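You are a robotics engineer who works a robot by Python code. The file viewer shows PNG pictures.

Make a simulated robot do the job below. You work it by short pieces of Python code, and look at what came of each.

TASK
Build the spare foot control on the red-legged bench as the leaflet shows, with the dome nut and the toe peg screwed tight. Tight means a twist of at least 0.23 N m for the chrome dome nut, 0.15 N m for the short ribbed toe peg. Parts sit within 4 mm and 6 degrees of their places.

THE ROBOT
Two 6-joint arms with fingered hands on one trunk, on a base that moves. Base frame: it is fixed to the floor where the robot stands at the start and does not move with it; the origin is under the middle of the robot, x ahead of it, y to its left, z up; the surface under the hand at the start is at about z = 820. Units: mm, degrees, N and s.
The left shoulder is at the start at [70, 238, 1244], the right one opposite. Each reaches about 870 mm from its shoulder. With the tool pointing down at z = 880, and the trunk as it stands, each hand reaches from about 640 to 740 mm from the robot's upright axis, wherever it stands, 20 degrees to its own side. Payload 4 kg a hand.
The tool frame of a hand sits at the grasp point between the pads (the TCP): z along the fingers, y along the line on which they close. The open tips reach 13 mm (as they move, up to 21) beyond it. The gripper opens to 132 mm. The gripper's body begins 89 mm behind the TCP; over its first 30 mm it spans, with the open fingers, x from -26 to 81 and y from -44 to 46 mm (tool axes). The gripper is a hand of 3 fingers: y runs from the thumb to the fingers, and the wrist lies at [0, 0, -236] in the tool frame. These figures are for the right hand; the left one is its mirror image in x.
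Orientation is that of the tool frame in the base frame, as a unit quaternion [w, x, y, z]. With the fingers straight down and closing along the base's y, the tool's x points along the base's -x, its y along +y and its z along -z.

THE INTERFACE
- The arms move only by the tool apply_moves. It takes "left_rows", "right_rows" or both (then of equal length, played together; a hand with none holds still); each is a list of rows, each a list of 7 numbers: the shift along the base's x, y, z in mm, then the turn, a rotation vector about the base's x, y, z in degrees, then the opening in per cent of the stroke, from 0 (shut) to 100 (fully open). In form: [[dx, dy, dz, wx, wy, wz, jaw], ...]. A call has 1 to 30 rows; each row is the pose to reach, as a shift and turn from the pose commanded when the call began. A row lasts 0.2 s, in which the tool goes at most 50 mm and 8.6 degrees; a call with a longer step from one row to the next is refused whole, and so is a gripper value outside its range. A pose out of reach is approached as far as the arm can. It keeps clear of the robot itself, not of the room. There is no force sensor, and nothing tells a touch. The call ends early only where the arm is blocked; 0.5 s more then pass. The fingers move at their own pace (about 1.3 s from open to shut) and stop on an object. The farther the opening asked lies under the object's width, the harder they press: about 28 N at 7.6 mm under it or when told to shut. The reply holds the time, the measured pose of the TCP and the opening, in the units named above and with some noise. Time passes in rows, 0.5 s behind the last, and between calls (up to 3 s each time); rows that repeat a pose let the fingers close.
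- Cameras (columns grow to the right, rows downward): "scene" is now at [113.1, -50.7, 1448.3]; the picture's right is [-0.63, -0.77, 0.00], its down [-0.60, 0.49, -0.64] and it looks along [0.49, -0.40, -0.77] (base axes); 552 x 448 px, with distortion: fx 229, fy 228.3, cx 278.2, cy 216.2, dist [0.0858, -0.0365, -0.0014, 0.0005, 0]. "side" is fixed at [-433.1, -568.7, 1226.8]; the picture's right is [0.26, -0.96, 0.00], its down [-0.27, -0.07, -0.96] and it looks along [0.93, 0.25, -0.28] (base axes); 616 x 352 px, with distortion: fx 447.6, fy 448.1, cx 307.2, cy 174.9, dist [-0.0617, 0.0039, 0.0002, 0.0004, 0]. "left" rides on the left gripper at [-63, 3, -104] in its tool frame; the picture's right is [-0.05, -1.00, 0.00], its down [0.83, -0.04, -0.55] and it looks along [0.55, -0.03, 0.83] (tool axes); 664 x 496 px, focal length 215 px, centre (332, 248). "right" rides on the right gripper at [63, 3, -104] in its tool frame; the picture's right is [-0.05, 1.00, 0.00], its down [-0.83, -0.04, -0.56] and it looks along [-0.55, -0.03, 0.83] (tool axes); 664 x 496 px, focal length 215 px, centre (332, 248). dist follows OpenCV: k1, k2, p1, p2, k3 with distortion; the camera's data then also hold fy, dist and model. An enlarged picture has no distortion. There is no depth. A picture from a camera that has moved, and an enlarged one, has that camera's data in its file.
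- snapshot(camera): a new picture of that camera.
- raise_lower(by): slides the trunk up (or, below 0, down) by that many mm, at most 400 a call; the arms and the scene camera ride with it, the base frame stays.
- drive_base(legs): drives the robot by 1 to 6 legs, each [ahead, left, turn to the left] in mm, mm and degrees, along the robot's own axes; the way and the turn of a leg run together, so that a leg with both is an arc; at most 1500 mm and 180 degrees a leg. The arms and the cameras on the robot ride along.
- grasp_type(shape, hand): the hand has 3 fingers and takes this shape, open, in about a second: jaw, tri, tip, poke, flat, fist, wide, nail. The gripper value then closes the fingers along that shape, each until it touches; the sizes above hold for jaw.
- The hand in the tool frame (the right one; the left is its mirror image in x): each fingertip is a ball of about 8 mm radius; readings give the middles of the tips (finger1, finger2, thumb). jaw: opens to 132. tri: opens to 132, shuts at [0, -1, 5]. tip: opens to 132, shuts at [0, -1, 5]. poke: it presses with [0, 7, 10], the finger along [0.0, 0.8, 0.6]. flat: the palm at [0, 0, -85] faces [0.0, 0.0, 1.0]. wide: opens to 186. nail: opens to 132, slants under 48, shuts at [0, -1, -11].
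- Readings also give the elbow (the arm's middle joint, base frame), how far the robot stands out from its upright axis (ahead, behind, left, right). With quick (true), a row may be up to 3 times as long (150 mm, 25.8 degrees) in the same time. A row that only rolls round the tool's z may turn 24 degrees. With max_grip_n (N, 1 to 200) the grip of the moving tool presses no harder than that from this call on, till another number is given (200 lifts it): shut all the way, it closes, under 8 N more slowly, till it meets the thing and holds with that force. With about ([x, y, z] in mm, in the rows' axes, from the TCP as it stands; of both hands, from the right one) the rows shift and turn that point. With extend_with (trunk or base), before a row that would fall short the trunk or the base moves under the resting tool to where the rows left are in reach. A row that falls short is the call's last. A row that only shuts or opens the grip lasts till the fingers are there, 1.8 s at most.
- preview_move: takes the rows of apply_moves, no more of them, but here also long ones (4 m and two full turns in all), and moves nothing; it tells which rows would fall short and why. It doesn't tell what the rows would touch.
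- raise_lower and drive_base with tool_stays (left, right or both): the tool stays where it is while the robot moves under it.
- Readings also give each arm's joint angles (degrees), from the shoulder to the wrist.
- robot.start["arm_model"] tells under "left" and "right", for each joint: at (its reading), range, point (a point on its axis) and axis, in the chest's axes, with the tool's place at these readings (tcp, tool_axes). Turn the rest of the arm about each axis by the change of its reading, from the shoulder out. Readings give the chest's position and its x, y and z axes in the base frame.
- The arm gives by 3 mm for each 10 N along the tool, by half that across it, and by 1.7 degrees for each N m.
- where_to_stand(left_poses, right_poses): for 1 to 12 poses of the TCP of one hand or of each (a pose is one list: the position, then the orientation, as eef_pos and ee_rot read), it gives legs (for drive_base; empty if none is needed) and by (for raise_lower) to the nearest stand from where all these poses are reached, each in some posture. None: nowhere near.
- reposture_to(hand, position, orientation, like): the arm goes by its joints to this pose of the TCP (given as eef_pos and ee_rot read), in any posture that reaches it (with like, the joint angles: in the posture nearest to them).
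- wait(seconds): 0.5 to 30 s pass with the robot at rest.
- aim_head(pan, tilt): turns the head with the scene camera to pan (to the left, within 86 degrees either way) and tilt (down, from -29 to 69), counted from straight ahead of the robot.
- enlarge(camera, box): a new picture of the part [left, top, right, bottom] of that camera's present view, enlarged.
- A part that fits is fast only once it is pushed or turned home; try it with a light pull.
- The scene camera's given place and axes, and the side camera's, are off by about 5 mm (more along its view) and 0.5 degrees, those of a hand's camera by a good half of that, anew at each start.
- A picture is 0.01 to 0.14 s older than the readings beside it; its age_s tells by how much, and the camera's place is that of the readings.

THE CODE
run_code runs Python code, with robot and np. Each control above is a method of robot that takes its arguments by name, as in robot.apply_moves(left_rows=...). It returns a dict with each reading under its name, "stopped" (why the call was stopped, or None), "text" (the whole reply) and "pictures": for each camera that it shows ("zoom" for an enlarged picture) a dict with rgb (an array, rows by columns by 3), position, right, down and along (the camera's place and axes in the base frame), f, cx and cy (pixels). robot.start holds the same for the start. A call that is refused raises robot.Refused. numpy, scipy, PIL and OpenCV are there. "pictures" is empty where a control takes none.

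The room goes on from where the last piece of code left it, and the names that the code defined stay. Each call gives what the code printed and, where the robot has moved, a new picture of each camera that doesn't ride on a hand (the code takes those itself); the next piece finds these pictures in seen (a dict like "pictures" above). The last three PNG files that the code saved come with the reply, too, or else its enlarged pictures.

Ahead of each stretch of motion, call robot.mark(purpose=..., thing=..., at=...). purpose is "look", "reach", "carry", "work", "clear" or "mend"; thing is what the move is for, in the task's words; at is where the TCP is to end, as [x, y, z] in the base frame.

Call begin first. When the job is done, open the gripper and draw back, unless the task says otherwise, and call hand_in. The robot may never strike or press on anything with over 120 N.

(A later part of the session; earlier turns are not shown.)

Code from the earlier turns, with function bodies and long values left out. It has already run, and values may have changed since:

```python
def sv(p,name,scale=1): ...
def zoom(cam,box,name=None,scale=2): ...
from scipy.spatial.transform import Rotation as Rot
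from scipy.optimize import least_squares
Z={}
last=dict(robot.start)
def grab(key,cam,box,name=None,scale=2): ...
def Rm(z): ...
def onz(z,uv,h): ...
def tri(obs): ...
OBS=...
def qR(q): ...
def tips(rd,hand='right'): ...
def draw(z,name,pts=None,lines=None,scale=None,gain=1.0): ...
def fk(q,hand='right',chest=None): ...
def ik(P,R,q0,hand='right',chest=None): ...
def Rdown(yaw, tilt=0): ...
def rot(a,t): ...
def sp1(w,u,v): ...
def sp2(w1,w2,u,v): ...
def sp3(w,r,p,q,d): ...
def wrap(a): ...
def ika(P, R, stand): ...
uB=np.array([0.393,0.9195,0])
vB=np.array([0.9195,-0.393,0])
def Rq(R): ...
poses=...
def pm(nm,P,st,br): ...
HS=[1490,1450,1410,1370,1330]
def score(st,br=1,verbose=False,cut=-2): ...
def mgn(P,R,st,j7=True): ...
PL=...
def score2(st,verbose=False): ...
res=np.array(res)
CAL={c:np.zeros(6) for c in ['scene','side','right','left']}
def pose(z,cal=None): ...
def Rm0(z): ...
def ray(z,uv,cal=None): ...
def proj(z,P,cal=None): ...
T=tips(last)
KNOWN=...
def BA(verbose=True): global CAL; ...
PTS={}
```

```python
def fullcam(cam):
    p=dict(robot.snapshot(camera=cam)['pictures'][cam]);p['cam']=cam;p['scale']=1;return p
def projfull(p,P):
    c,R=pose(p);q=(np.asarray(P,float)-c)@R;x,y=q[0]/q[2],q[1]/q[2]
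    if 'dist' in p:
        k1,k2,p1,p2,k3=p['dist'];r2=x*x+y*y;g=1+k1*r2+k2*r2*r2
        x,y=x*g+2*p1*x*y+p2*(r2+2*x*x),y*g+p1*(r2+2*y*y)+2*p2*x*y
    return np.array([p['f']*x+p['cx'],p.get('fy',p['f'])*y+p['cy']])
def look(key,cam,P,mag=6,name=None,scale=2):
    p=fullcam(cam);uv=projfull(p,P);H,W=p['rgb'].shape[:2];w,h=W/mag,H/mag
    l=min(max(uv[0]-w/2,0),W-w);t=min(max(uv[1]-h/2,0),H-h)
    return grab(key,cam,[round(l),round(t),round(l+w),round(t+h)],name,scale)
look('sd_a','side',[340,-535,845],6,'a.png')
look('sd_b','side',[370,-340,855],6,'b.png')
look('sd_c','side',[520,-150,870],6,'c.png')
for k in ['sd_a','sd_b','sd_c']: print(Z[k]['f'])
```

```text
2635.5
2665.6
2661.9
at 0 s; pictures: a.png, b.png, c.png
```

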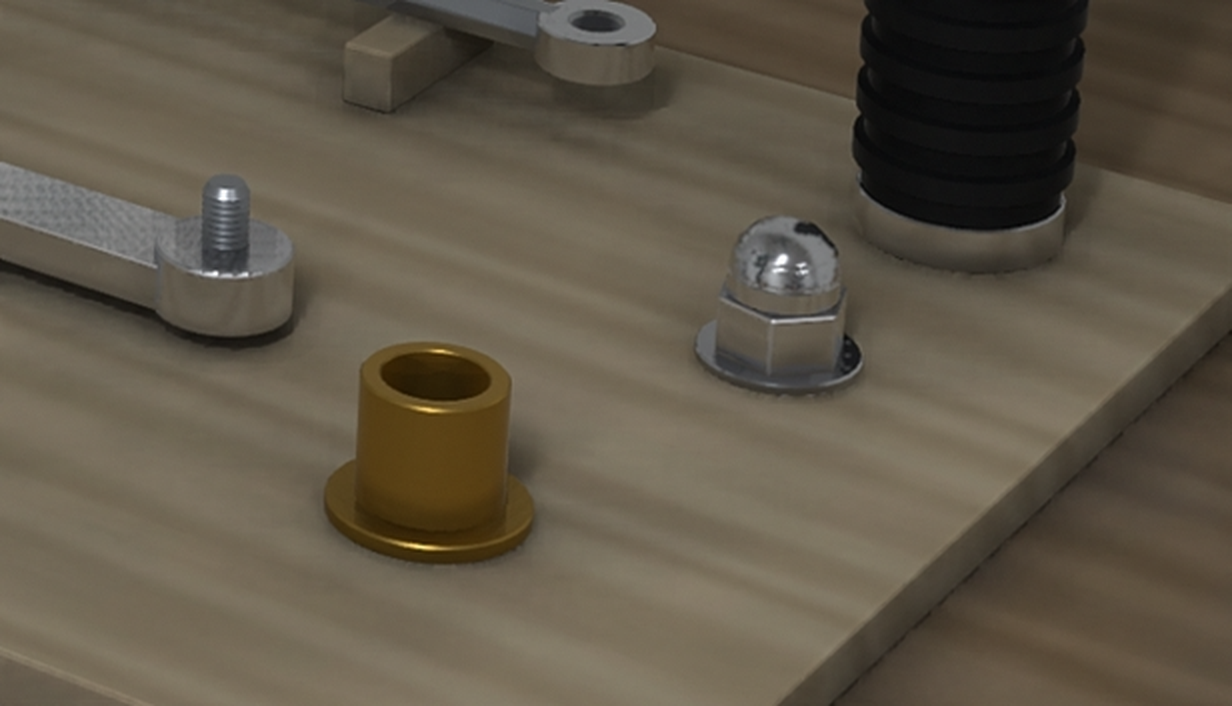

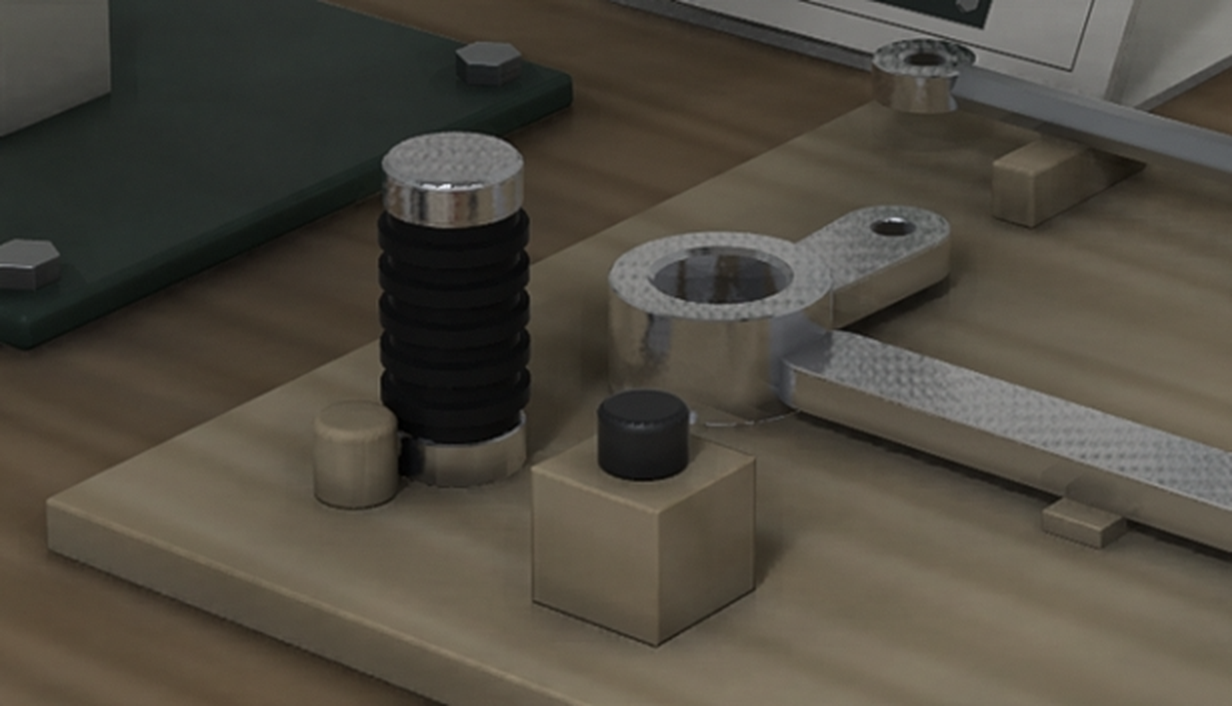

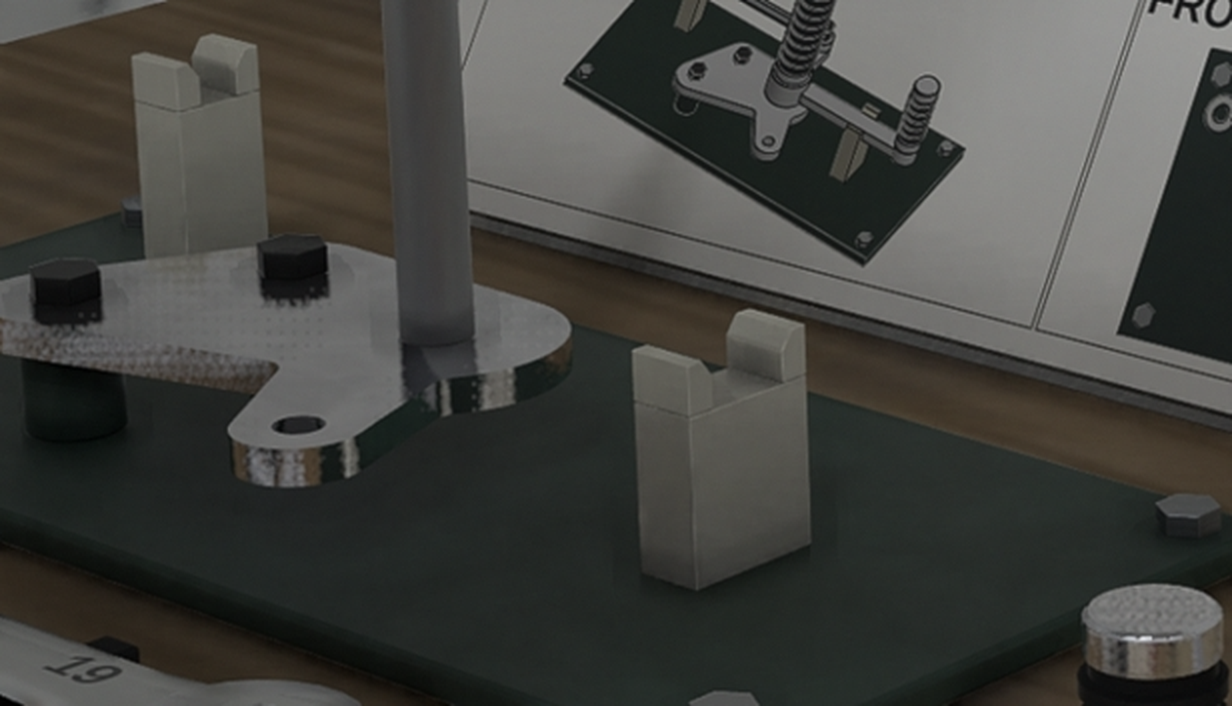

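```python
z=look('sc_b','scene',[370,-340,855],6); draw(z,'a.png',gain=1.5)
z=look('r0_b','right',[370,-340,855],6); draw(z,'b.png',gain=1.5)
z=look('sd_d','side',[543,-97,960],6); draw(z,'c.png',gain=1.5)
```

```text
at 0 s; pictures: a.png, b.png, c.png
```

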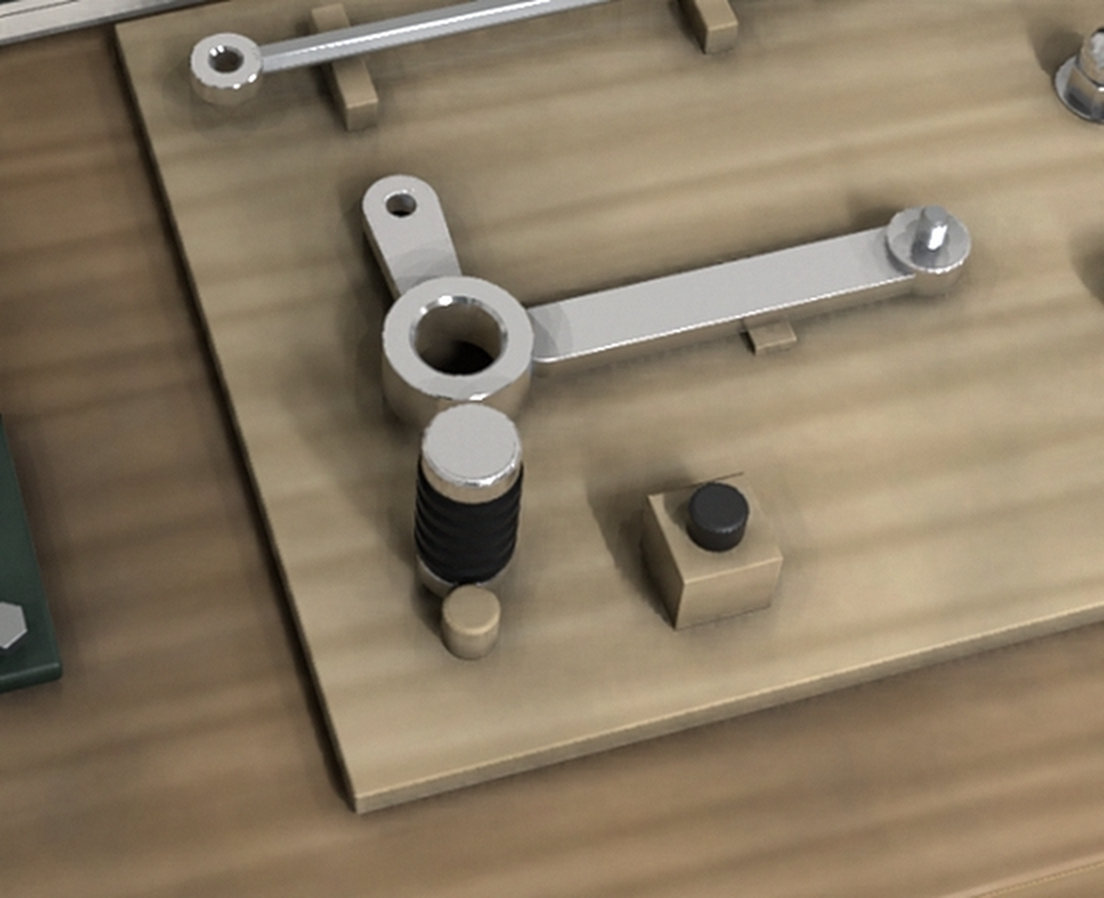

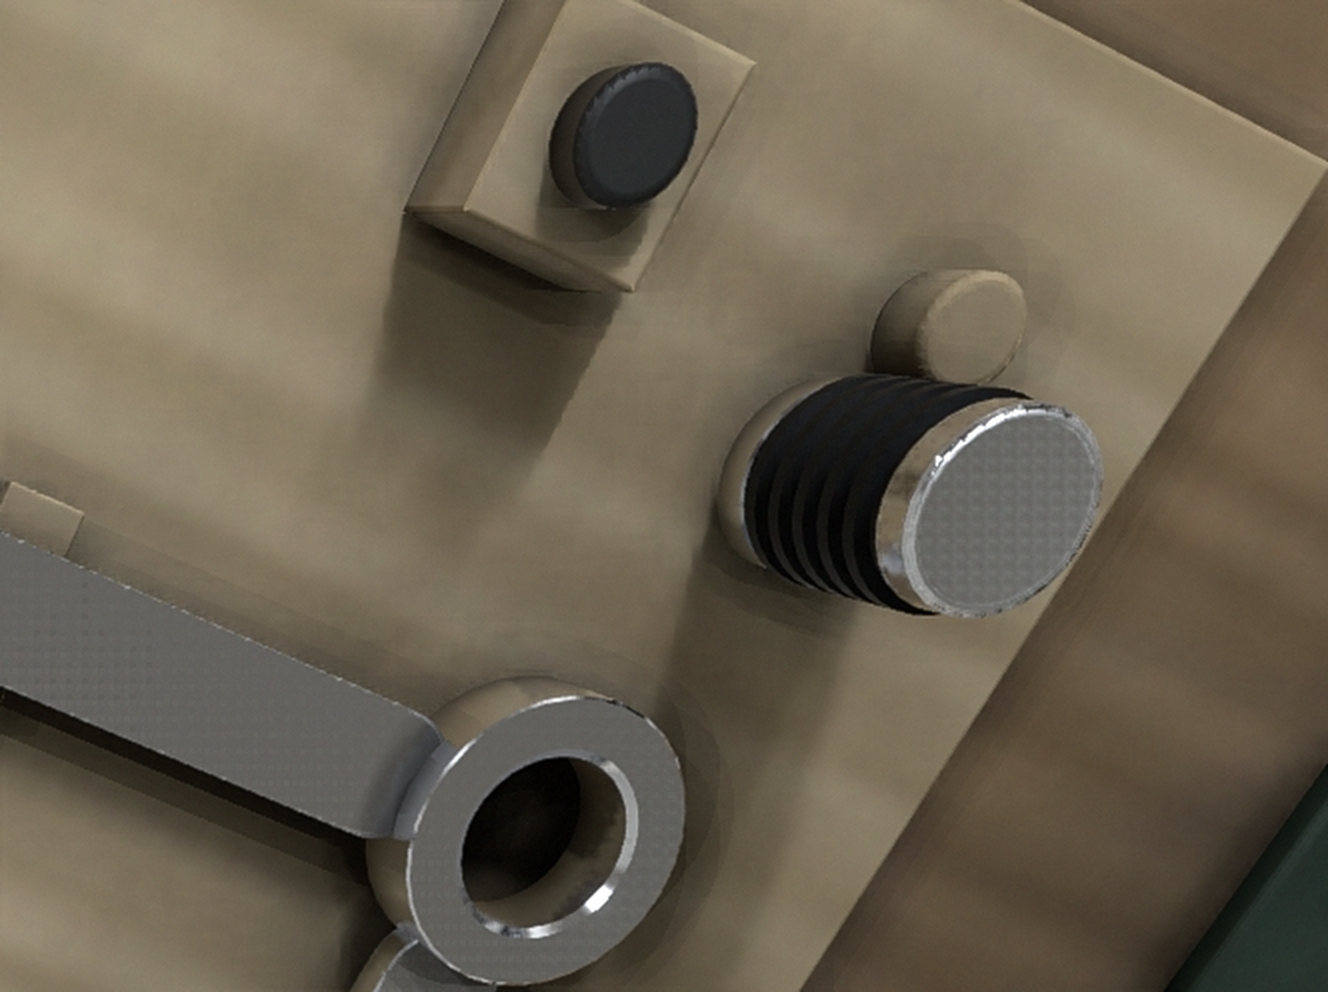

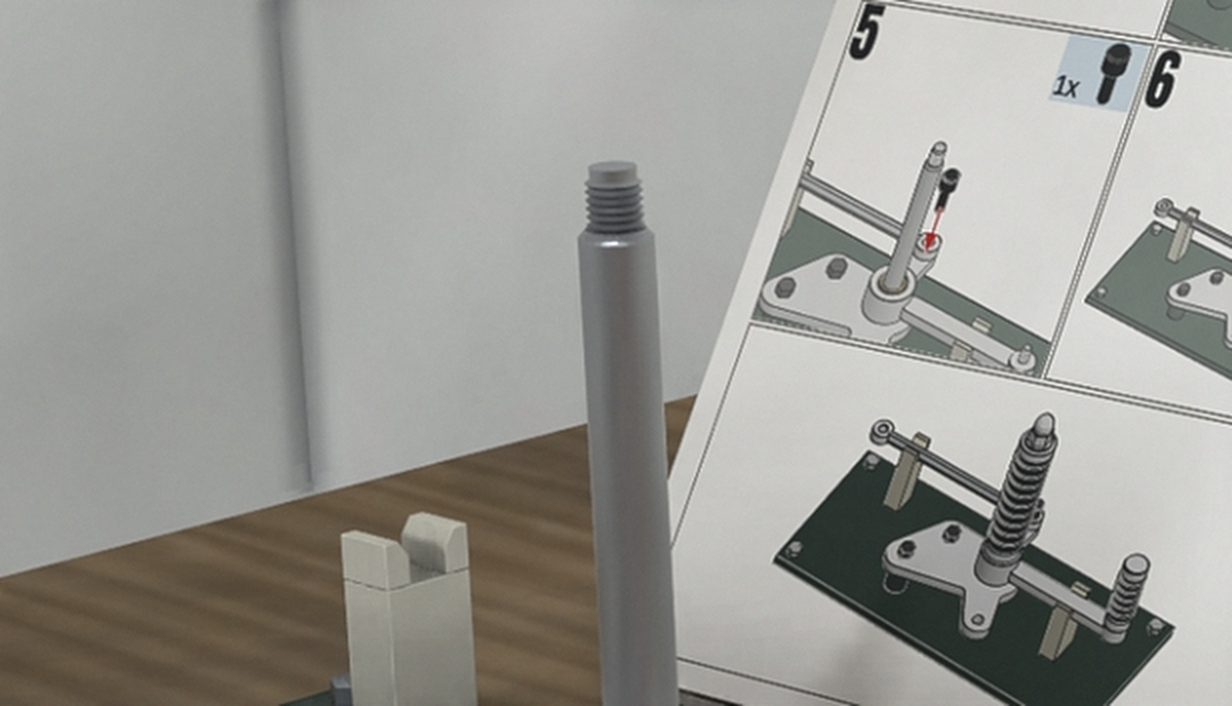

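```python
def circ(c,r,R=None,n=72,a0=0,a1=360):
    t=np.radians(np.linspace(a0,a1,n));p=np.stack([r*np.cos(t),r*np.sin(t),0*t],1)
    return np.asarray(c,float)+(p if R is None else p@R.T)
def at(P,z): return np.array([P[0],P[1],z],float)
ZT=829.7
b=PTS['bush_top'];n=PTS['nut_top'];s_=PTS['stud_top'];g=PTS['peg_top']
draw(Z['sd_a'],'a.png',lines=[circ(at(b,ZT+25),12),circ(at(b,ZT+25),8.5),circ(at(b,ZT),16.5),circ(at(b,ZT+3),16.5),circ(at(n,ZT),14),circ(at(n,ZT+2),14),circ(at(n,ZT+13),11),circ(at(s_,ZT+27),4),circ(at(s_,ZT+14),12),circ(at(s_,ZT+2),12),circ(at(g,ZT),18),circ(PTS['rod_R'],11),circ(PTS['rod_R'],4.5),circ(PTS['rod_R']-[0,0,8],11)],gain=1.3)
h=PTS['hub_top'];t=PTS['toe_top'];p=PTS['pin_top']
draw(Z['sd_b'],'b.png',lines=[circ(at(h,ZT+22),20),circ(at(h,ZT+22),12.5),circ(at(h,ZT),20),circ(PTS['arm_hole'],4),circ(PTS['arm_hole'],11),circ(t,12),circ(at(t,ZT),12),circ(p,7.5),circ(p-[0,0,11],7.5)],gain=1.3)
st=[0,0,12,1488]
for yaw in range(-200,81,20):
    print(yaw,[ (round(m_,0),q) for m_,q in [mgn(P,Rdown(yaw,25),st) for P in ([306,-510,850],[306,-510,960])]])
for yaw in (10,40,67):
    print('place',yaw,[ (round(m_,0),q) for m_,q in [mgn(P,Rdown(yaw,25),st) for P in ([543,-97,1035],[543,-97,880])]])
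```

```text
-200 [(np.float64(33.0), array([ -4.65,  42.93,   0.  ,  47.64,  53.87, -81.59,  88.85])), (np.float64(21.0), array([-27.41,  64.15,   0.  ,  77.08,  78.73, -81.68, 105.49]))]
-180 [(np.float64(32.0), array([ -6.99,  41.23,   0.  ,  55.26,  44.25, -82.76,  77.86])), (np.float64(23.0), array([-26.27,  62.  ,   0.  ,  82.41,  67.45, -85.39,  93.73]))]
-160 [(np.float64(33.0), array([-10.83,  39.67,   0.  ,  63.6 ,  35.33, -82.45,  66.53])), (np.float64(24.0), array([-27.88,  60.82,   0.  ,  88.89,  57.52, -86.39,  81.96]))]
-140 [(np.float64(35.0), array([-15.77,  38.4 ,   0.  ,  71.71,  27.14, -80.22,  54.64])), (np.float64(24.0), array([-31.84,  60.84,   0.  ,  95.75,  48.71, -84.58,  70.51]))]
-120 [(np.float64(39.0), array([-21.53,  37.67,   0.  ,  78.91,  19.94, -75.63,  42.33])), (np.float64(22.0), array([-37.98,  62.54,   0.  , 102.25,  40.91, -79.62,  60.  ]))]
-100 [(np.float64(38.0), array([-27.8 ,  37.75,   0.  ,  84.65,  14.12, -68.44,  29.83])), (np.float64(18.0), array([-46.38,  66.74,   0.  , 107.7 ,  33.75, -71.22,  51.74]))]
-80 [(np.float64(32.0), array([-34.21,  38.88,   0.  ,  88.46,   9.96, -58.72,  17.33])), (np.float64(8.0), array([-57.8 ,  75.22,   0.  , 111.44,  25.67, -59.29,  49.07]))]
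-60 [(np.float64(26.0), array([-40.18,  41.06,   0.  ,  90.02,   7.67, -46.87,   4.54])), (-99, None)]
-40 [(np.float64(21.0), array([-45.06,  43.96,   0.  ,  89.18,   8.1 , -33.61, -10.  ])), (-99, None)]
-20 [(np.float64(10.0), array([-48.12,  46.98,   0.  ,  86.01,  16.16, -20.13, -32.18])), (-99, None)]
0 [(np.float64(1.0), array([-48.7 ,  49.47,   0.  ,  80.8 ,  58.82, -10.96, -89.95])), (-99, None)]
20 [(np.float64(8.0), array([ -46.38,   51.  ,    0.  ,   73.99,  110.7 ,  -17.98, -158.75])), (-99, None)]
40 [(np.float64(-3.0), array([-41.07,  51.45,   0.  ,  66.09, 117.86, -31.92, 174.64])), (-99, None)]
60 [(np.float64(14.0), array([-33.22,  50.97,   0.  ,  57.74, 112.44, -46.22, 157.54])), (-99, None)]
80 [(np.float64(30.0), array([-23.89,  49.79,   0.  ,  49.78, 102.23, -58.97, 142.13])), (-99, None)]
place 10 [(np.float64(10.0), array([  0.96,  -7.65,   0.  , 108.69,  -7.85, -84.56, -90.55])), (np.float64(13.0), array([  0.84,  -4.73,   0.  ,  80.67,  -6.15, -56.65, -86.72]))]
place 40 [(np.float64(22.0), array([   3.05,    3.86,    0.  ,  106.62,   15.12,  -87.17, -115.17])), (np.float64(20.0), array([   2.95,    2.41,    0.  ,   78.46,   15.93,  -59.91, -123.04]))]
place 67 [(np.float64(23.0), array([   8.36,   10.12,    0.  ,   99.5 ,   30.35,  -92.06, -139.77])), (np.float64(18.0), array([   9.11,    6.62,    0.  ,   70.52,   29.31,  -67.36, -153.75]))]
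at 0 s; pictures: a.png, b.png
```

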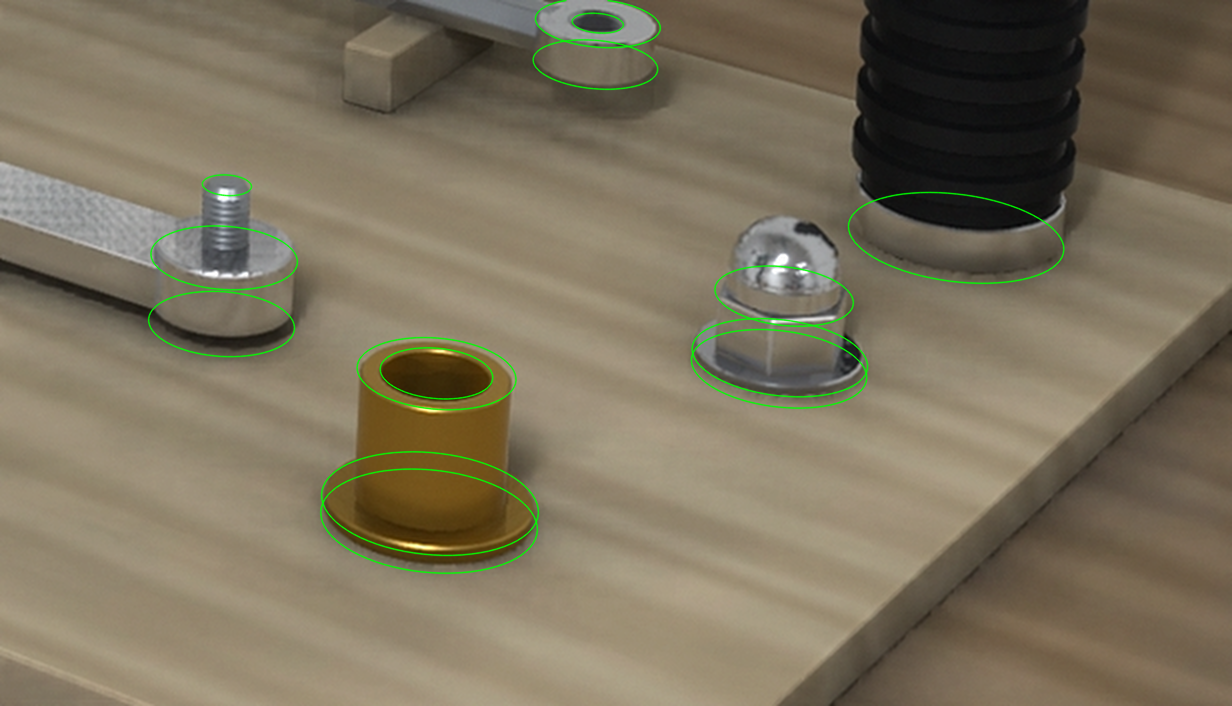

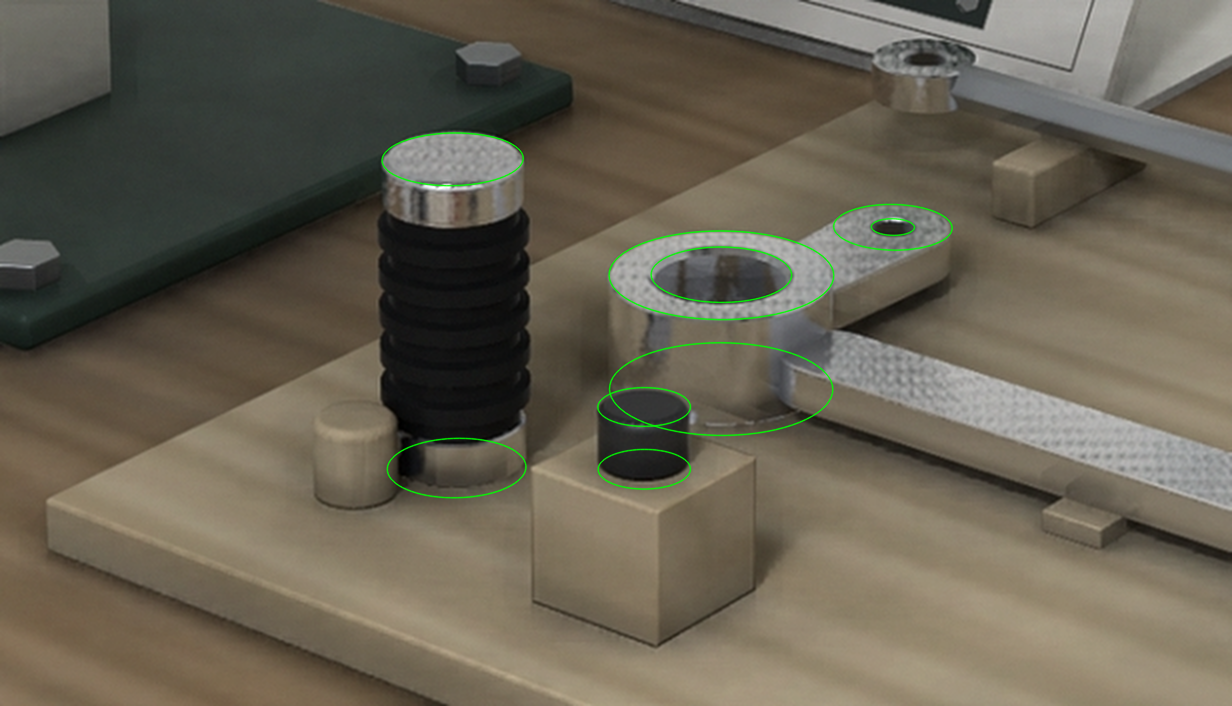

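```python
ZT=831.2
LOG=[]
def upd(r,show=True):
    global last
    last={**last,**{k:v for k,v in r.items() if k!='pictures'}}
    LOG.append(last)
    if show:
        print('t',r.get('t'),'stopped',r.get('stopped'),'pos',r.get('right_eef_pos'),'rot',r.get('right_ee_rot'),'w',r.get('right_grip_width'))
        print('  tips',r.get('right_fingertips'),'q',r.get('right_joint angles'),'chest',r.get('chest position'))
    return r
robot.mark(purpose='reach',thing='brass bush',at=[306,-510,850])
r=upd(robot.raise_lower(by=245)); 
r=upd(robot.drive_base(legs=[[0,0,12]])); print(r['text'])
```

```text
t 3.5 stopped None pos [387.4, -512.0, 1396.7] rot [-0.001, 0.0, 1.0, 0.001] w 132.0
  tips [[11.7, 74.1, 5.0], [-12.2, 74.1, 5.4], [-0.5, -75.6, 2.7]] q [16.0, 101.5, 0.0, 102.9, -75.2, 103.1, 103.0] chest [0.8, -0.6, 1486.0]
t 5.3 stopped None pos [483.6, -420.4, 1399.3] rot [-0.001, -0.102, 0.995, 0.001] w 132.0
  tips [[11.7, 74.1, 5.0], [-12.2, 74.1, 5.4], [-0.5, -75.6, 2.7]] q [16.0, 101.6, 0.0, 102.9, -75.1, 103.1, 103.0] chest [1.7, 0.3, 1485.3]
t: 5.3
left_eef_pos: [241.0, 384.4, 1396.4]
left_ee_rot: [-0.001, -0.103, 0.995, 0.0]
left_grip_width: 132.0
left_shape: jaw
left_fingertips: [[-11.6, 73.3, 4.9], [12.1, 74.1, 4.6], [0.3, -74.8, 4.2]]
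left_joint angles: [15.5, 131.1, 0.0, 135.3, -48.8, 74.8, -56.3]
left_elbow: [-56.6, 476.9, 1696.9]
right_eef_pos: [483.6, -420.4, 1399.3]
right_ee_rot: [-0.001, -0.102, 0.995, 0.001]
right_grip_width: 132.0
right_shape: jaw
right_fingertips: [[11.7, 74.1, 5.0], [-12.2, 74.1, 5.4], [-0.5, -75.6, 2.7]]
right_joint angles: [16.0, 101.6, 0.0, 102.9, -75.1, 103.1, 103.0]
right_elbow: [192.4, -524.9, 1554.5]
trunk travel left (down, up): [-932.0, 8.0]
robot x, y, heading: [-1.0, -2.5, 12.1]
stands out: [432.0, 263.0, 560.0, 617.0]
chest position: [1.7, 0.3, 1485.3]
chest axes: [[0.9786, 0.2056, -0.0015], [-0.2056, 0.9786, -0.0001], [0.0014, 0.0004, 1.0]]
head pan, tilt: [-39.3, 50.3]
at 5 s; pictures: scene, side
```

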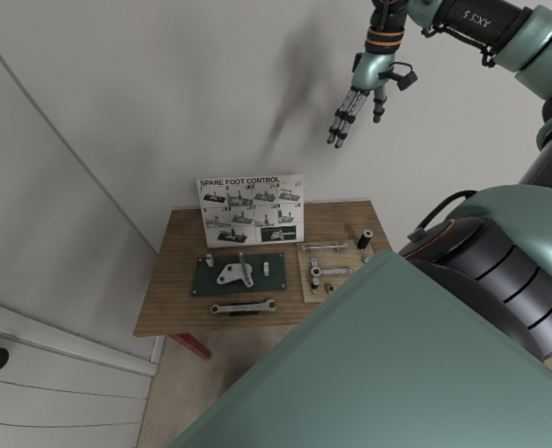

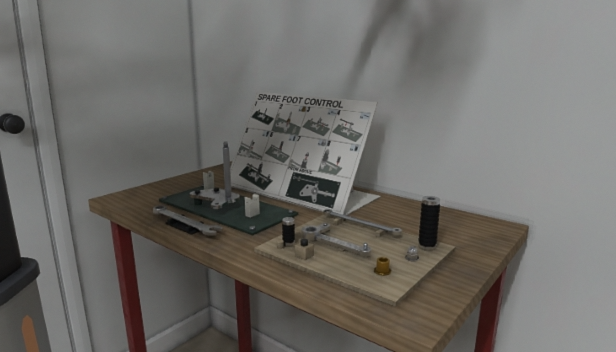

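```python
z=look('sc1_jig','scene',[520,-90,860],4); draw(z,'a.png',[PTS[k] for k in ['spin_top','plate_hole','bolt_NR','bolt_FR','bolt_NL','ring']],gain=1.4)
z=look('r1_tray','right',[430,-400,850],4); draw(z,'b.png',list(PTS.values()),gain=1.4)
z=look('r1_jig','right',[520,-120,870],3); draw(z,'c.png',list(PTS.values()),gain=1.4)
def campose_tcp(z):
    # TCP pose implied by the hand camera's given place
    R=Rm0(z)@RCT.T; return np.array(z['position'])-R@PCT,R
Rt=qR(robot.start['right_ee_rot']);RCT=Rt.T@Rm0(Z['r0_tray']);PCT=np.array([63,3,-104.]);print(RCT.T,Rt.T@(Z['r0_tray']['position']-np.array(robot.start['right_eef_pos'])))
Rt=qR(last['right_ee_rot']);print((Rt.T@Rm0(z)).T,Rt.T@(z['position']-np.array(last['right_eef_pos'])))
print(fk(last['right_joint angles']))
ST=[1.5,0.3,11.9,1486]
qa=np.array(last['right_joint angles'])
for P,yaw in [([300,-480,930],-80),([303,-490,900],-80),([330,-470,980],-80)]:
    m_,qb=mgn(P,Rdown(yaw,25),ST);print(P,m_,qb)
    A=fk(qa)[0];B=fk(qb)[0]
    for t in np.linspace(0,1,9):
        p=fk(qa+(qb-qa)*t)[0];d=(B-A)/np.linalg.norm(B-A);print('  ',p,round(np.linalg.norm((p-A)-d*(d@(p-A)))))
```

```text
[[-0.05  1.   -0.  ]
 [-0.83 -0.04 -0.55]
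 [-0.55 -0.03  0.83]] [  64.     3.5 -105.6]
[[-0.05  1.    0.  ]
 [-0.83 -0.04 -0.56]
 [-0.56 -0.03  0.83]] [  64.15    3.98 -102.18]
(array([ 481.82, -420.56, 1398.39]), array([[-0.98, -0.21, -0.  ],
       [-0.21,  0.98, -0.  ],
       [ 0.  , -0.  , -1.  ]]))
[300, -480, 930] 19.368192579734796 [-46.63  53.73   0.   109.94  16.29 -68.54  32.67]
   [ 481.82 -420.56 1398.39] 0
   [ 523.24 -321.74 1345.5 ] 117
   [ 557.93 -245.14 1325.51] 204
   [ 598.35 -215.1  1315.02] 250
   [ 637.05 -238.47 1282.4 ] 264
   [ 647.47 -303.03 1208.51] 259
   [ 599.07 -382.95 1101.11] 227
   [ 477.81 -449.11  993.71] 144
   [ 299.13 -480.41  928.99] 0
[303, -490, 900] 24.14386478811508 [-41.86  46.85   0.   102.64  13.39 -65.85  25.78]
   [ 481.82 -420.56 1398.39] 0
   [ 527.2  -324.79 1346.64] 116
   [ 567.26 -252.73 1327.89] 201
   [ 612.31 -228.85 1317.32] 246
   [ 653.16 -258.95 1282.62] 261
   [ 662.78 -328.68 1204.47] 259
   [ 611.3  -409.63 1090.55] 230
   [ 485.71 -470.71  974.35] 147
   [ 302.08 -490.42  898.99] 0
[330, -470, 980] 16.167090158702365 [-48.68  68.83   0.   116.88  26.08 -71.28  42.53]
   [ 481.82 -420.56 1398.39] 0
   [ 518.86 -319.16 1350.87] 116
   [ 549.4  -238.66 1335.31] 203
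   [ 587.5  -202.75 1329.46] 252
   [ 627.44 -218.92 1302.28] 266
   [ 643.42 -277.15 1234.7 ] 258
   [ 604.33 -354.8  1134.41] 224
   [ 494.8  -425.77 1034.95] 140
   [ 329.22 -470.43  978.95] 0
at 5 s; pictures: a.png, b.png, c.png
```

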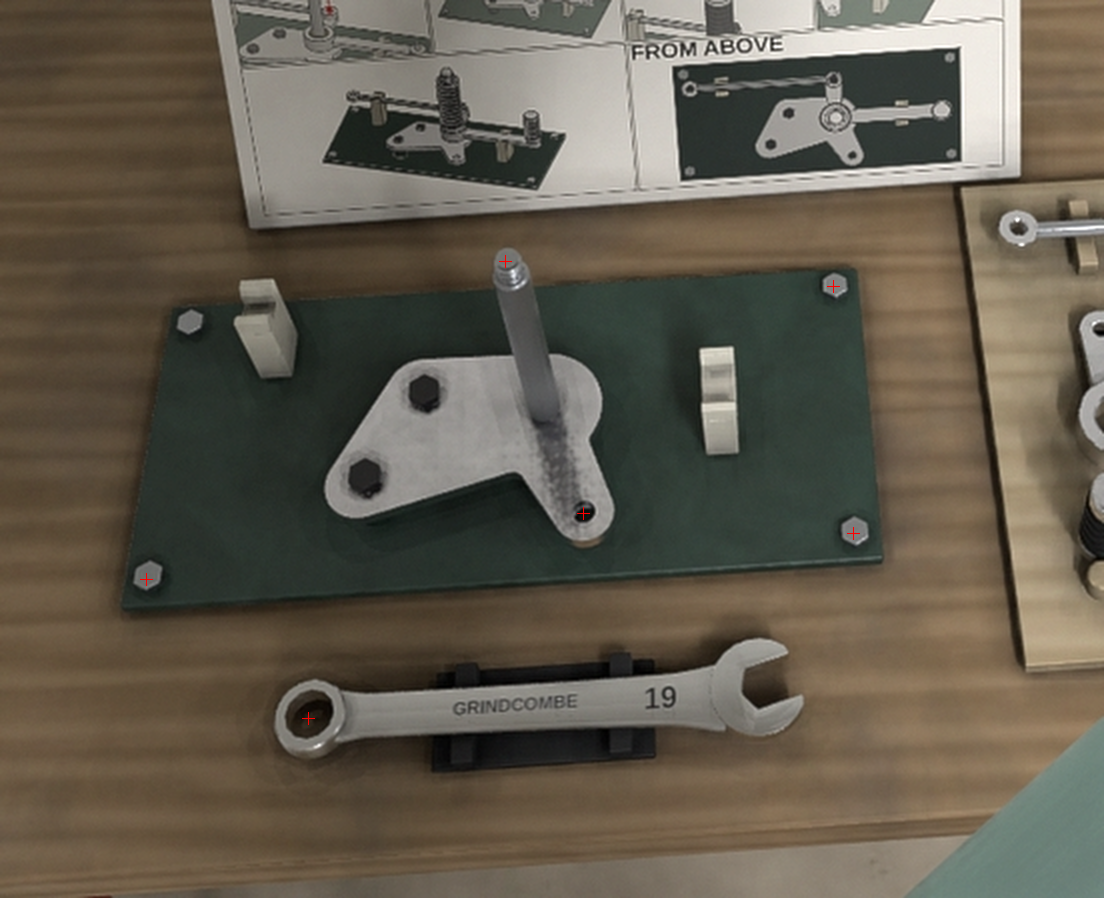

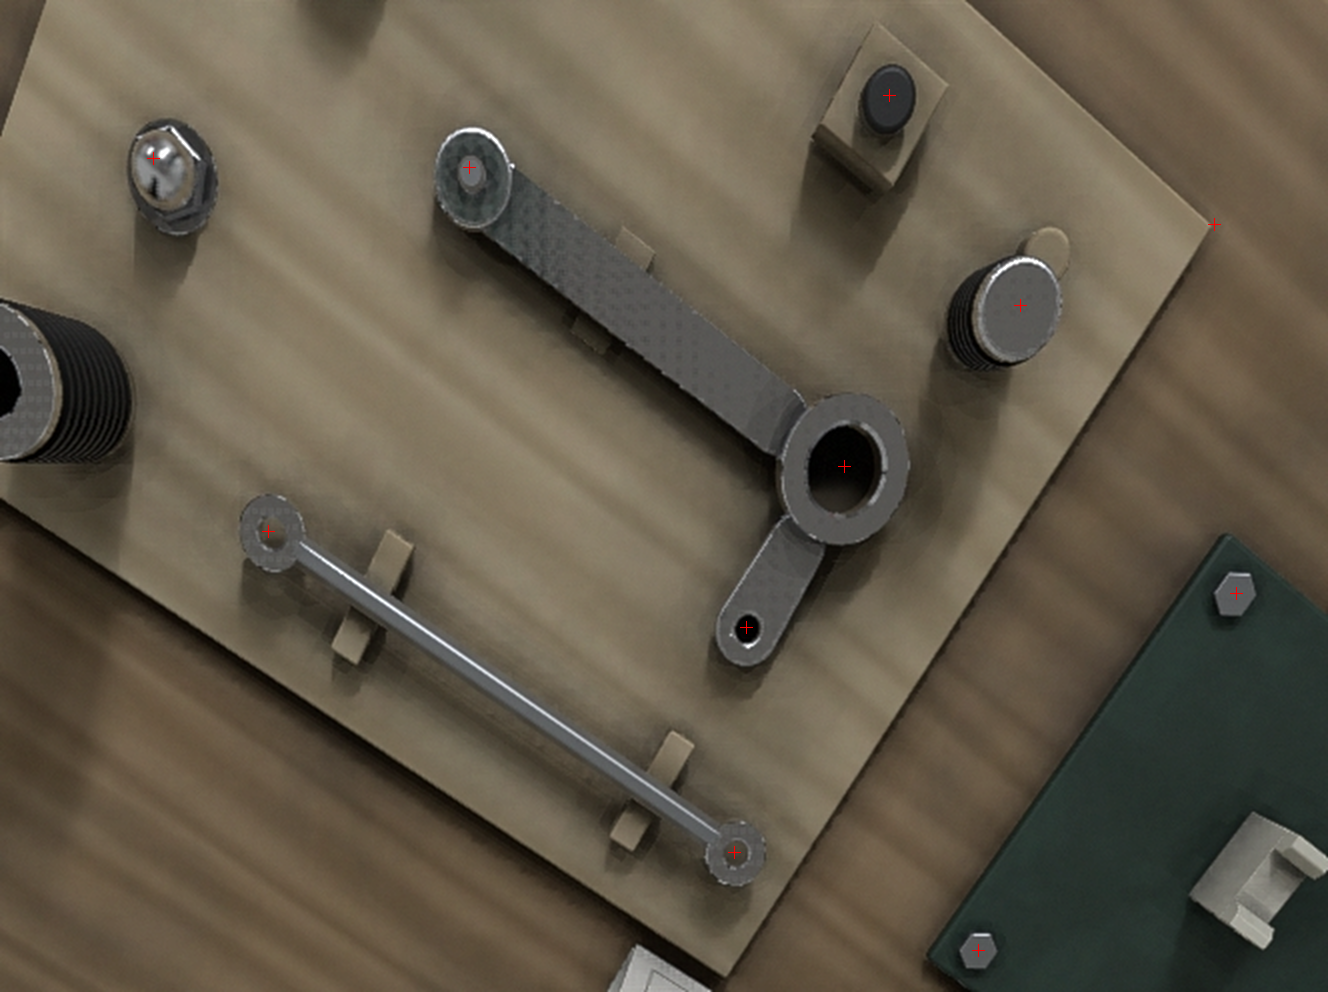

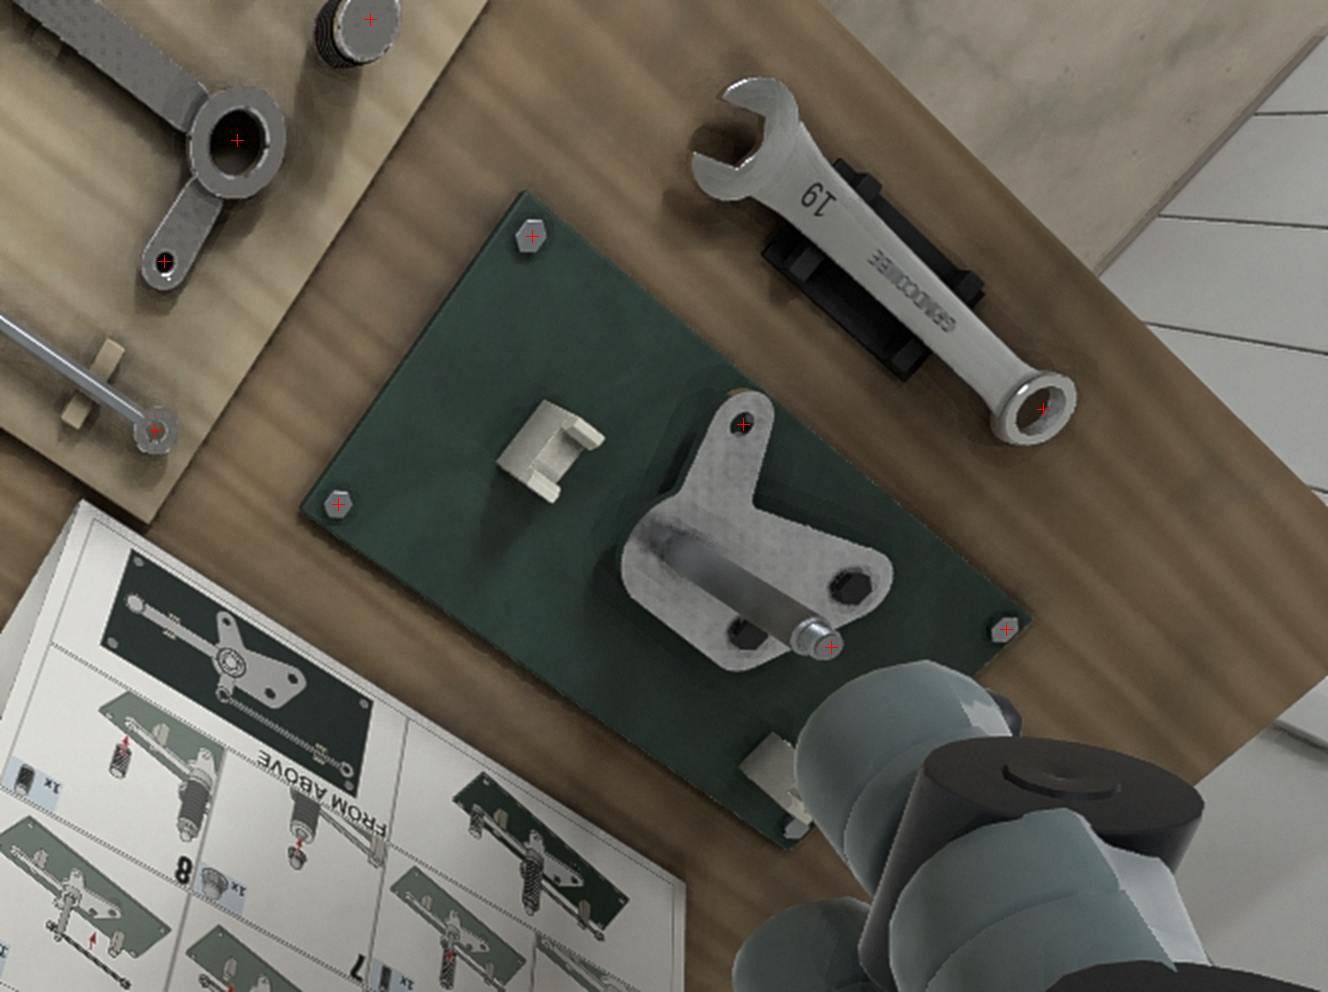

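```python
def add(key,d):
    for k,uv in d.items(): OBS.setdefault(k,[]).append((key,uv))
add('sc1_jig',{'spin_top':(507,260),'plate_hole':(584,511),'bolt_NR':(855,530),'bolt_FR':(835,284),'bolt_NL':(148,574),'ring':(310,714),'rod_L':(1017,227)})
add('r1_tray',{'stud_top':(470,171),'pin_top':(890,97),'toe_top':(1020,309),'hub_top':(845,470),'arm_hole':(746,629),'rod_R':(271,532),'rod_L':(736,853),'bolt_NR':(1236,594),'bolt_FR':(979,951),'tray_NL':(1212,228)})
add('r1_jig',{'plate_hole':(742,423),'bolt_NR':(532,236),'bolt_FR':(339,505),'bolt_NL':(1005,629),'spin_top':(828,645),'ring':(1038,407),'hub_top':(238,143),'rod_L':(155,431)})
# fork post corners (outer top corners)
add('sd_c',{'fR_near_left':(632,349),'fR_near_right':(689,359),'fR_far_right':(804,323),'fL_near_left':(132,55),'fL_near_right':(177,62),'fL_far_right':(257,43),'fR_base':(697,589)})
add('sc1_jig',{'fR_near_left':(702,412),'fR_near_right':(736,411),'fR_far_right':(733,347),'fL_near_left':(235,325),'fL_near_right':(270,323),'fL_far_right':(274,279),'fR_base':(739,452)})
BA()
z=look('sc1_leaf','scene',[680,-150,940],4,'a.png')
z=grab('sd_leaf','side',[225,85,385,215],'b.png')
```

```text
scene [ 1.47 -1.82  2.72 -0.46 -0.06 -0.19]
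side [-1.94 -0.21 -1.45  0.22  0.22  0.18]
right [-0.1   0.86  4.15 -0.05 -0.26  0.32]
left [ 0.97 -0.02 -0.34 -0.3   0.71 -0.02]
rms mm 0.625592444257445
  big tray_NL sd_tray [-1.06  0.59]
  big ring r1_jig [2.23 1.58]
  big known sd_hand0 [-0.78  1.6 ]
  big known sd_hand0 [ 1.53 -0.24]
  big known sc_hand0 [ 0.43 -1.66]
bush_top [ 304.91 -509.65  855.61] u,v -348.8 480.7
peg_top [ 429.75 -587.22  937.23] u,v -371.1 625.9
rod_R [ 457.19 -523.09  851.65] u,v -301.3 626.0
rod_L [ 528.37 -357.98  852.66] u,v -121.5 626.5
hub_top [ 413.71 -346.24  852.84] u,v -155.8 516.5
arm_hole [ 461.36 -366.94  844.61] u,v -156.1 568.4
toe_top [ 369.72 -310.62  888.27] u,v -140.3 462.0
pin_top [ 327.74 -355.78  866.31] u,v -198.3 441.2
tray_NL [ 336.82 -247.18  830.72] u,v -94.9 406.8
tray_NR [ 210.01 -541.01  831.52] u,v -414.9 405.7
spin_top [ 542.09  -98.17 1001.07] u,v 122.8 537.0
plate_hole [484.37 -95.24 862.57] u,v 102.8 482.8
bolt_NR [ 427.91 -207.79  836.42] u,v -22.9 475.1
bolt_FR [ 550.52 -260.84  836.5 ] u,v -23.5 608.7
bolt_NL [559.9   97.16 836.28] u,v 309.4 476.6
ring [459.41  47.95 846.76] u,v 224.6 403.6
stud_top [ 359.73 -469.95  857.24] u,v -290.7 515.5
nut_top [ 371.12 -559.68  857.1 ] u,v -368.8 561.2
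fR_near_left [ 496.69 -162.34  879.4 ] u,v 45.9 520.5
fR_near_right [ 489.44 -176.98  880.79] u,v 29.6 519.6
fR_far_right [ 520.55 -189.97  879.48] u,v 29.9 553.3
fL_near_left [636.76  20.4  888.45] u,v 269.0 577.5
fL_near_right [629.17   4.97 889.96] u,v 251.8 576.6
fL_far_right [652.43  -3.71 888.82] u,v 253.0 601.4
fR_base [ 490.61 -177.11  832.09] u,v 30.0 520.7
at 5 s; pictures: a.png, b.png
```

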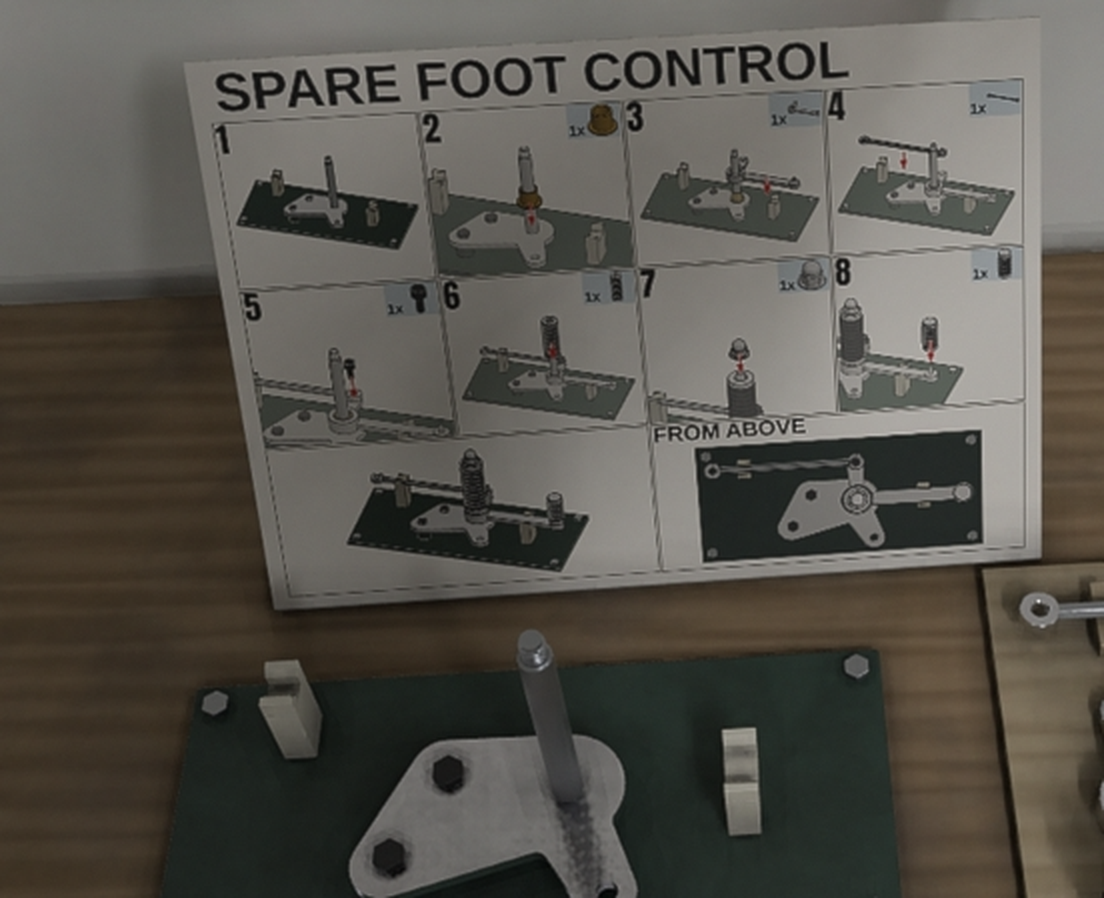

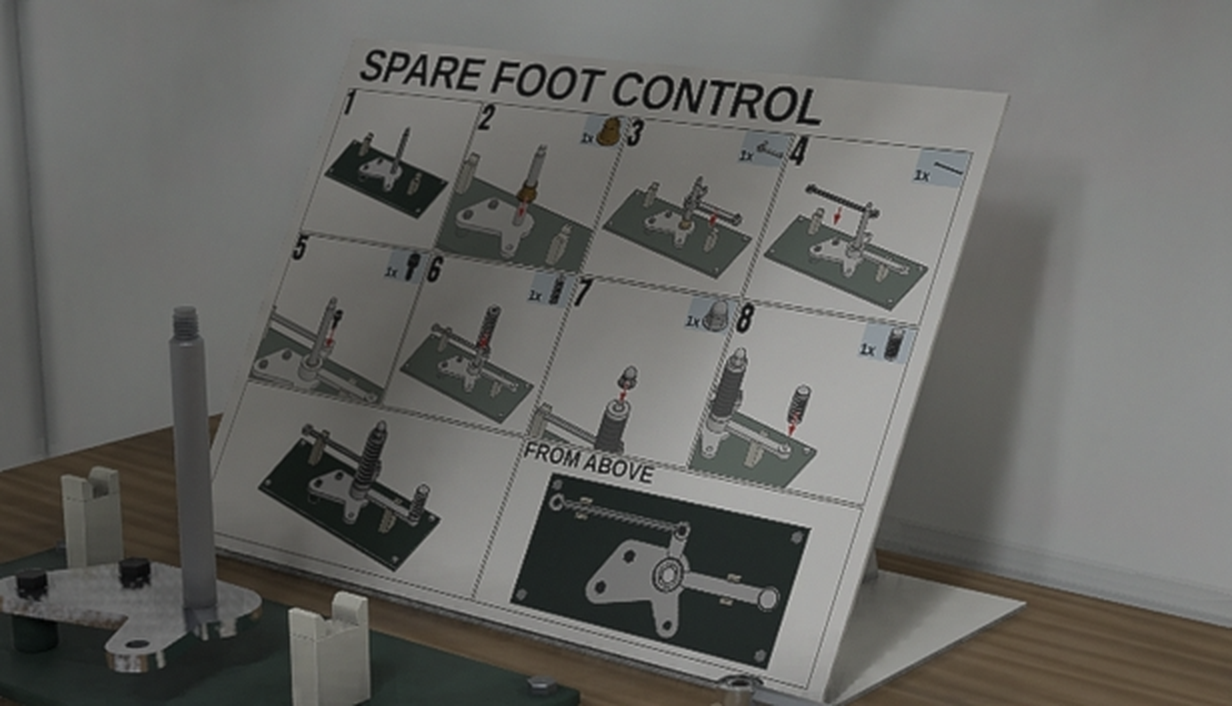

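```python
for nm,a,b_ in [('TR',(1041,17),(1007,95)),('TL',(184,63),(355,38)),('BR',(1041,557),(824,702))]:
    P,e=tri([('sc1_leaf',a),('sd_leaf',b_)]);print(nm,P,e,uB@P,vB@P)
Pg=np.array([325,-475,985.]);Rg=Rdown(-80,25)
m_,qb=mgn(Pg,Rg,ST);print(m_,qb)
try:
    r=upd(robot.reposture_to(hand='right',position=Pg.tolist(),orientation=Rq(Rg),like=qb.tolist()))
    print(r['text'])
except robot.Refused as e: print('refused',e)
```

```text
TR [ 706.02 -443.34 1087.47] [0.27 0.27] -130.1885197400817 823.4167790666099
TL [ 865.15  -57.36 1088.59] [0.32 0.32] 287.2649079960448 818.0449428886457
BR [ 567.55 -386.7   830.89] [1.47 1.47] -132.5260497035463 673.8313894223777
7.886127392027333 [-54.14  77.11   0.   117.83  28.28 -66.85  50.25]
t 11.9 stopped None pos [324.9, -474.6, 985.2] rot [0.167, 0.629, 0.747, -0.14] w 132.1
  tips [[11.7, 74.1, 5.0], [-12.2, 74.1, 5.4], [-0.5, -75.6, 2.7]] q [-54.7, 77.9, 0.0, 118.4, 28.1, -66.9, 51.6] chest [1.4, -0.4, 1485.3]
t: 11.9
left_eef_pos: [239.9, 384.1, 1396.1]
left_ee_rot: [-0.001, -0.103, 0.995, 0.0]
left_grip_width: 132.0
left_shape: jaw
left_fingertips: [[-11.6, 73.3, 4.9], [12.1, 74.1, 4.6], [0.3, -74.8, 4.2]]
left_joint angles: [15.4, 131.3, 0.0, 135.2, -48.7, 74.7, -56.4]
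left_elbow: [-56.6, 476.9, 1696.9]
right_eef_pos: [324.9, -474.6, 985.2]
right_ee_rot: [0.167, 0.629, 0.747, -0.14]
right_grip_width: 132.1
right_shape: jaw
right_fingertips: [[11.7, 74.1, 5.0], [-12.2, 74.1, 5.4], [-0.5, -75.6, 2.7]]
right_joint angles: [-54.7, 77.9, 0.0, 118.4, 28.1, -66.9, 51.6]
right_elbow: [143.2, -531.8, 1425.6]
trunk travel left (down, up): [-932.0, 8.0]
robot x, y, heading: [-1.0, -2.5, 12.1]
stands out: [402.0, 263.0, 558.0, 624.0]
chest position: [1.4, -0.4, 1485.3]
chest axes: [[0.9787, 0.2055, -0.0009], [-0.2055, 0.9787, 0.0004], [0.001, -0.0002, 1.0]]
head pan, tilt: [-39.3, 50.3]
at 12 s; pictures: scene, side
```

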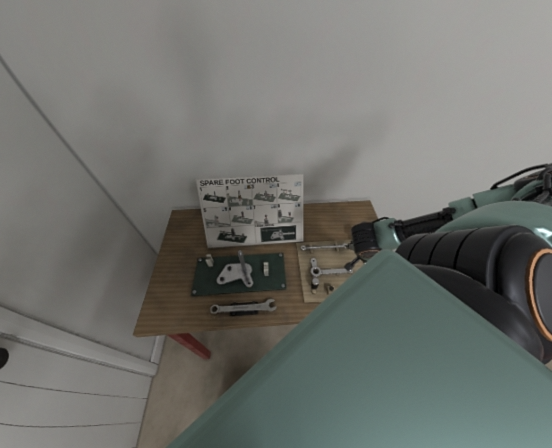

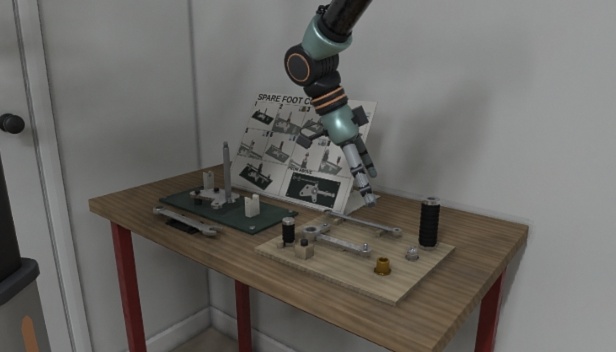

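```python
z=grab('r2_a','right',[130,0,530,300]); draw(z,'a.png',list(PTS.values()),gain=1.4)
Rt=Rg;print((Rt.T@Rm0(z)).T.tolist(),Rt.T@(z['position']-Pg))
z=look('sd2_hand','side',Pg+[0,0,20],4); draw(z,'b.png',tips(last),gain=1.4)
print(proj(z,tips(last)))
```

```text
[[-0.05479292438032431, 0.9984967537929621, -0.001402890861140115], [-0.8287521355286062, -0.046261688616876864, -0.5577004160148069], [-0.5569269550799512, -0.029395387924491267, 0.8300411302303895]] [  63.86    2.8  -105.03]
[[556.65 378.62]
 [648.33 342.18]
 [626.91 558.59]]
at 12 s; pictures: a.png, b.png
```

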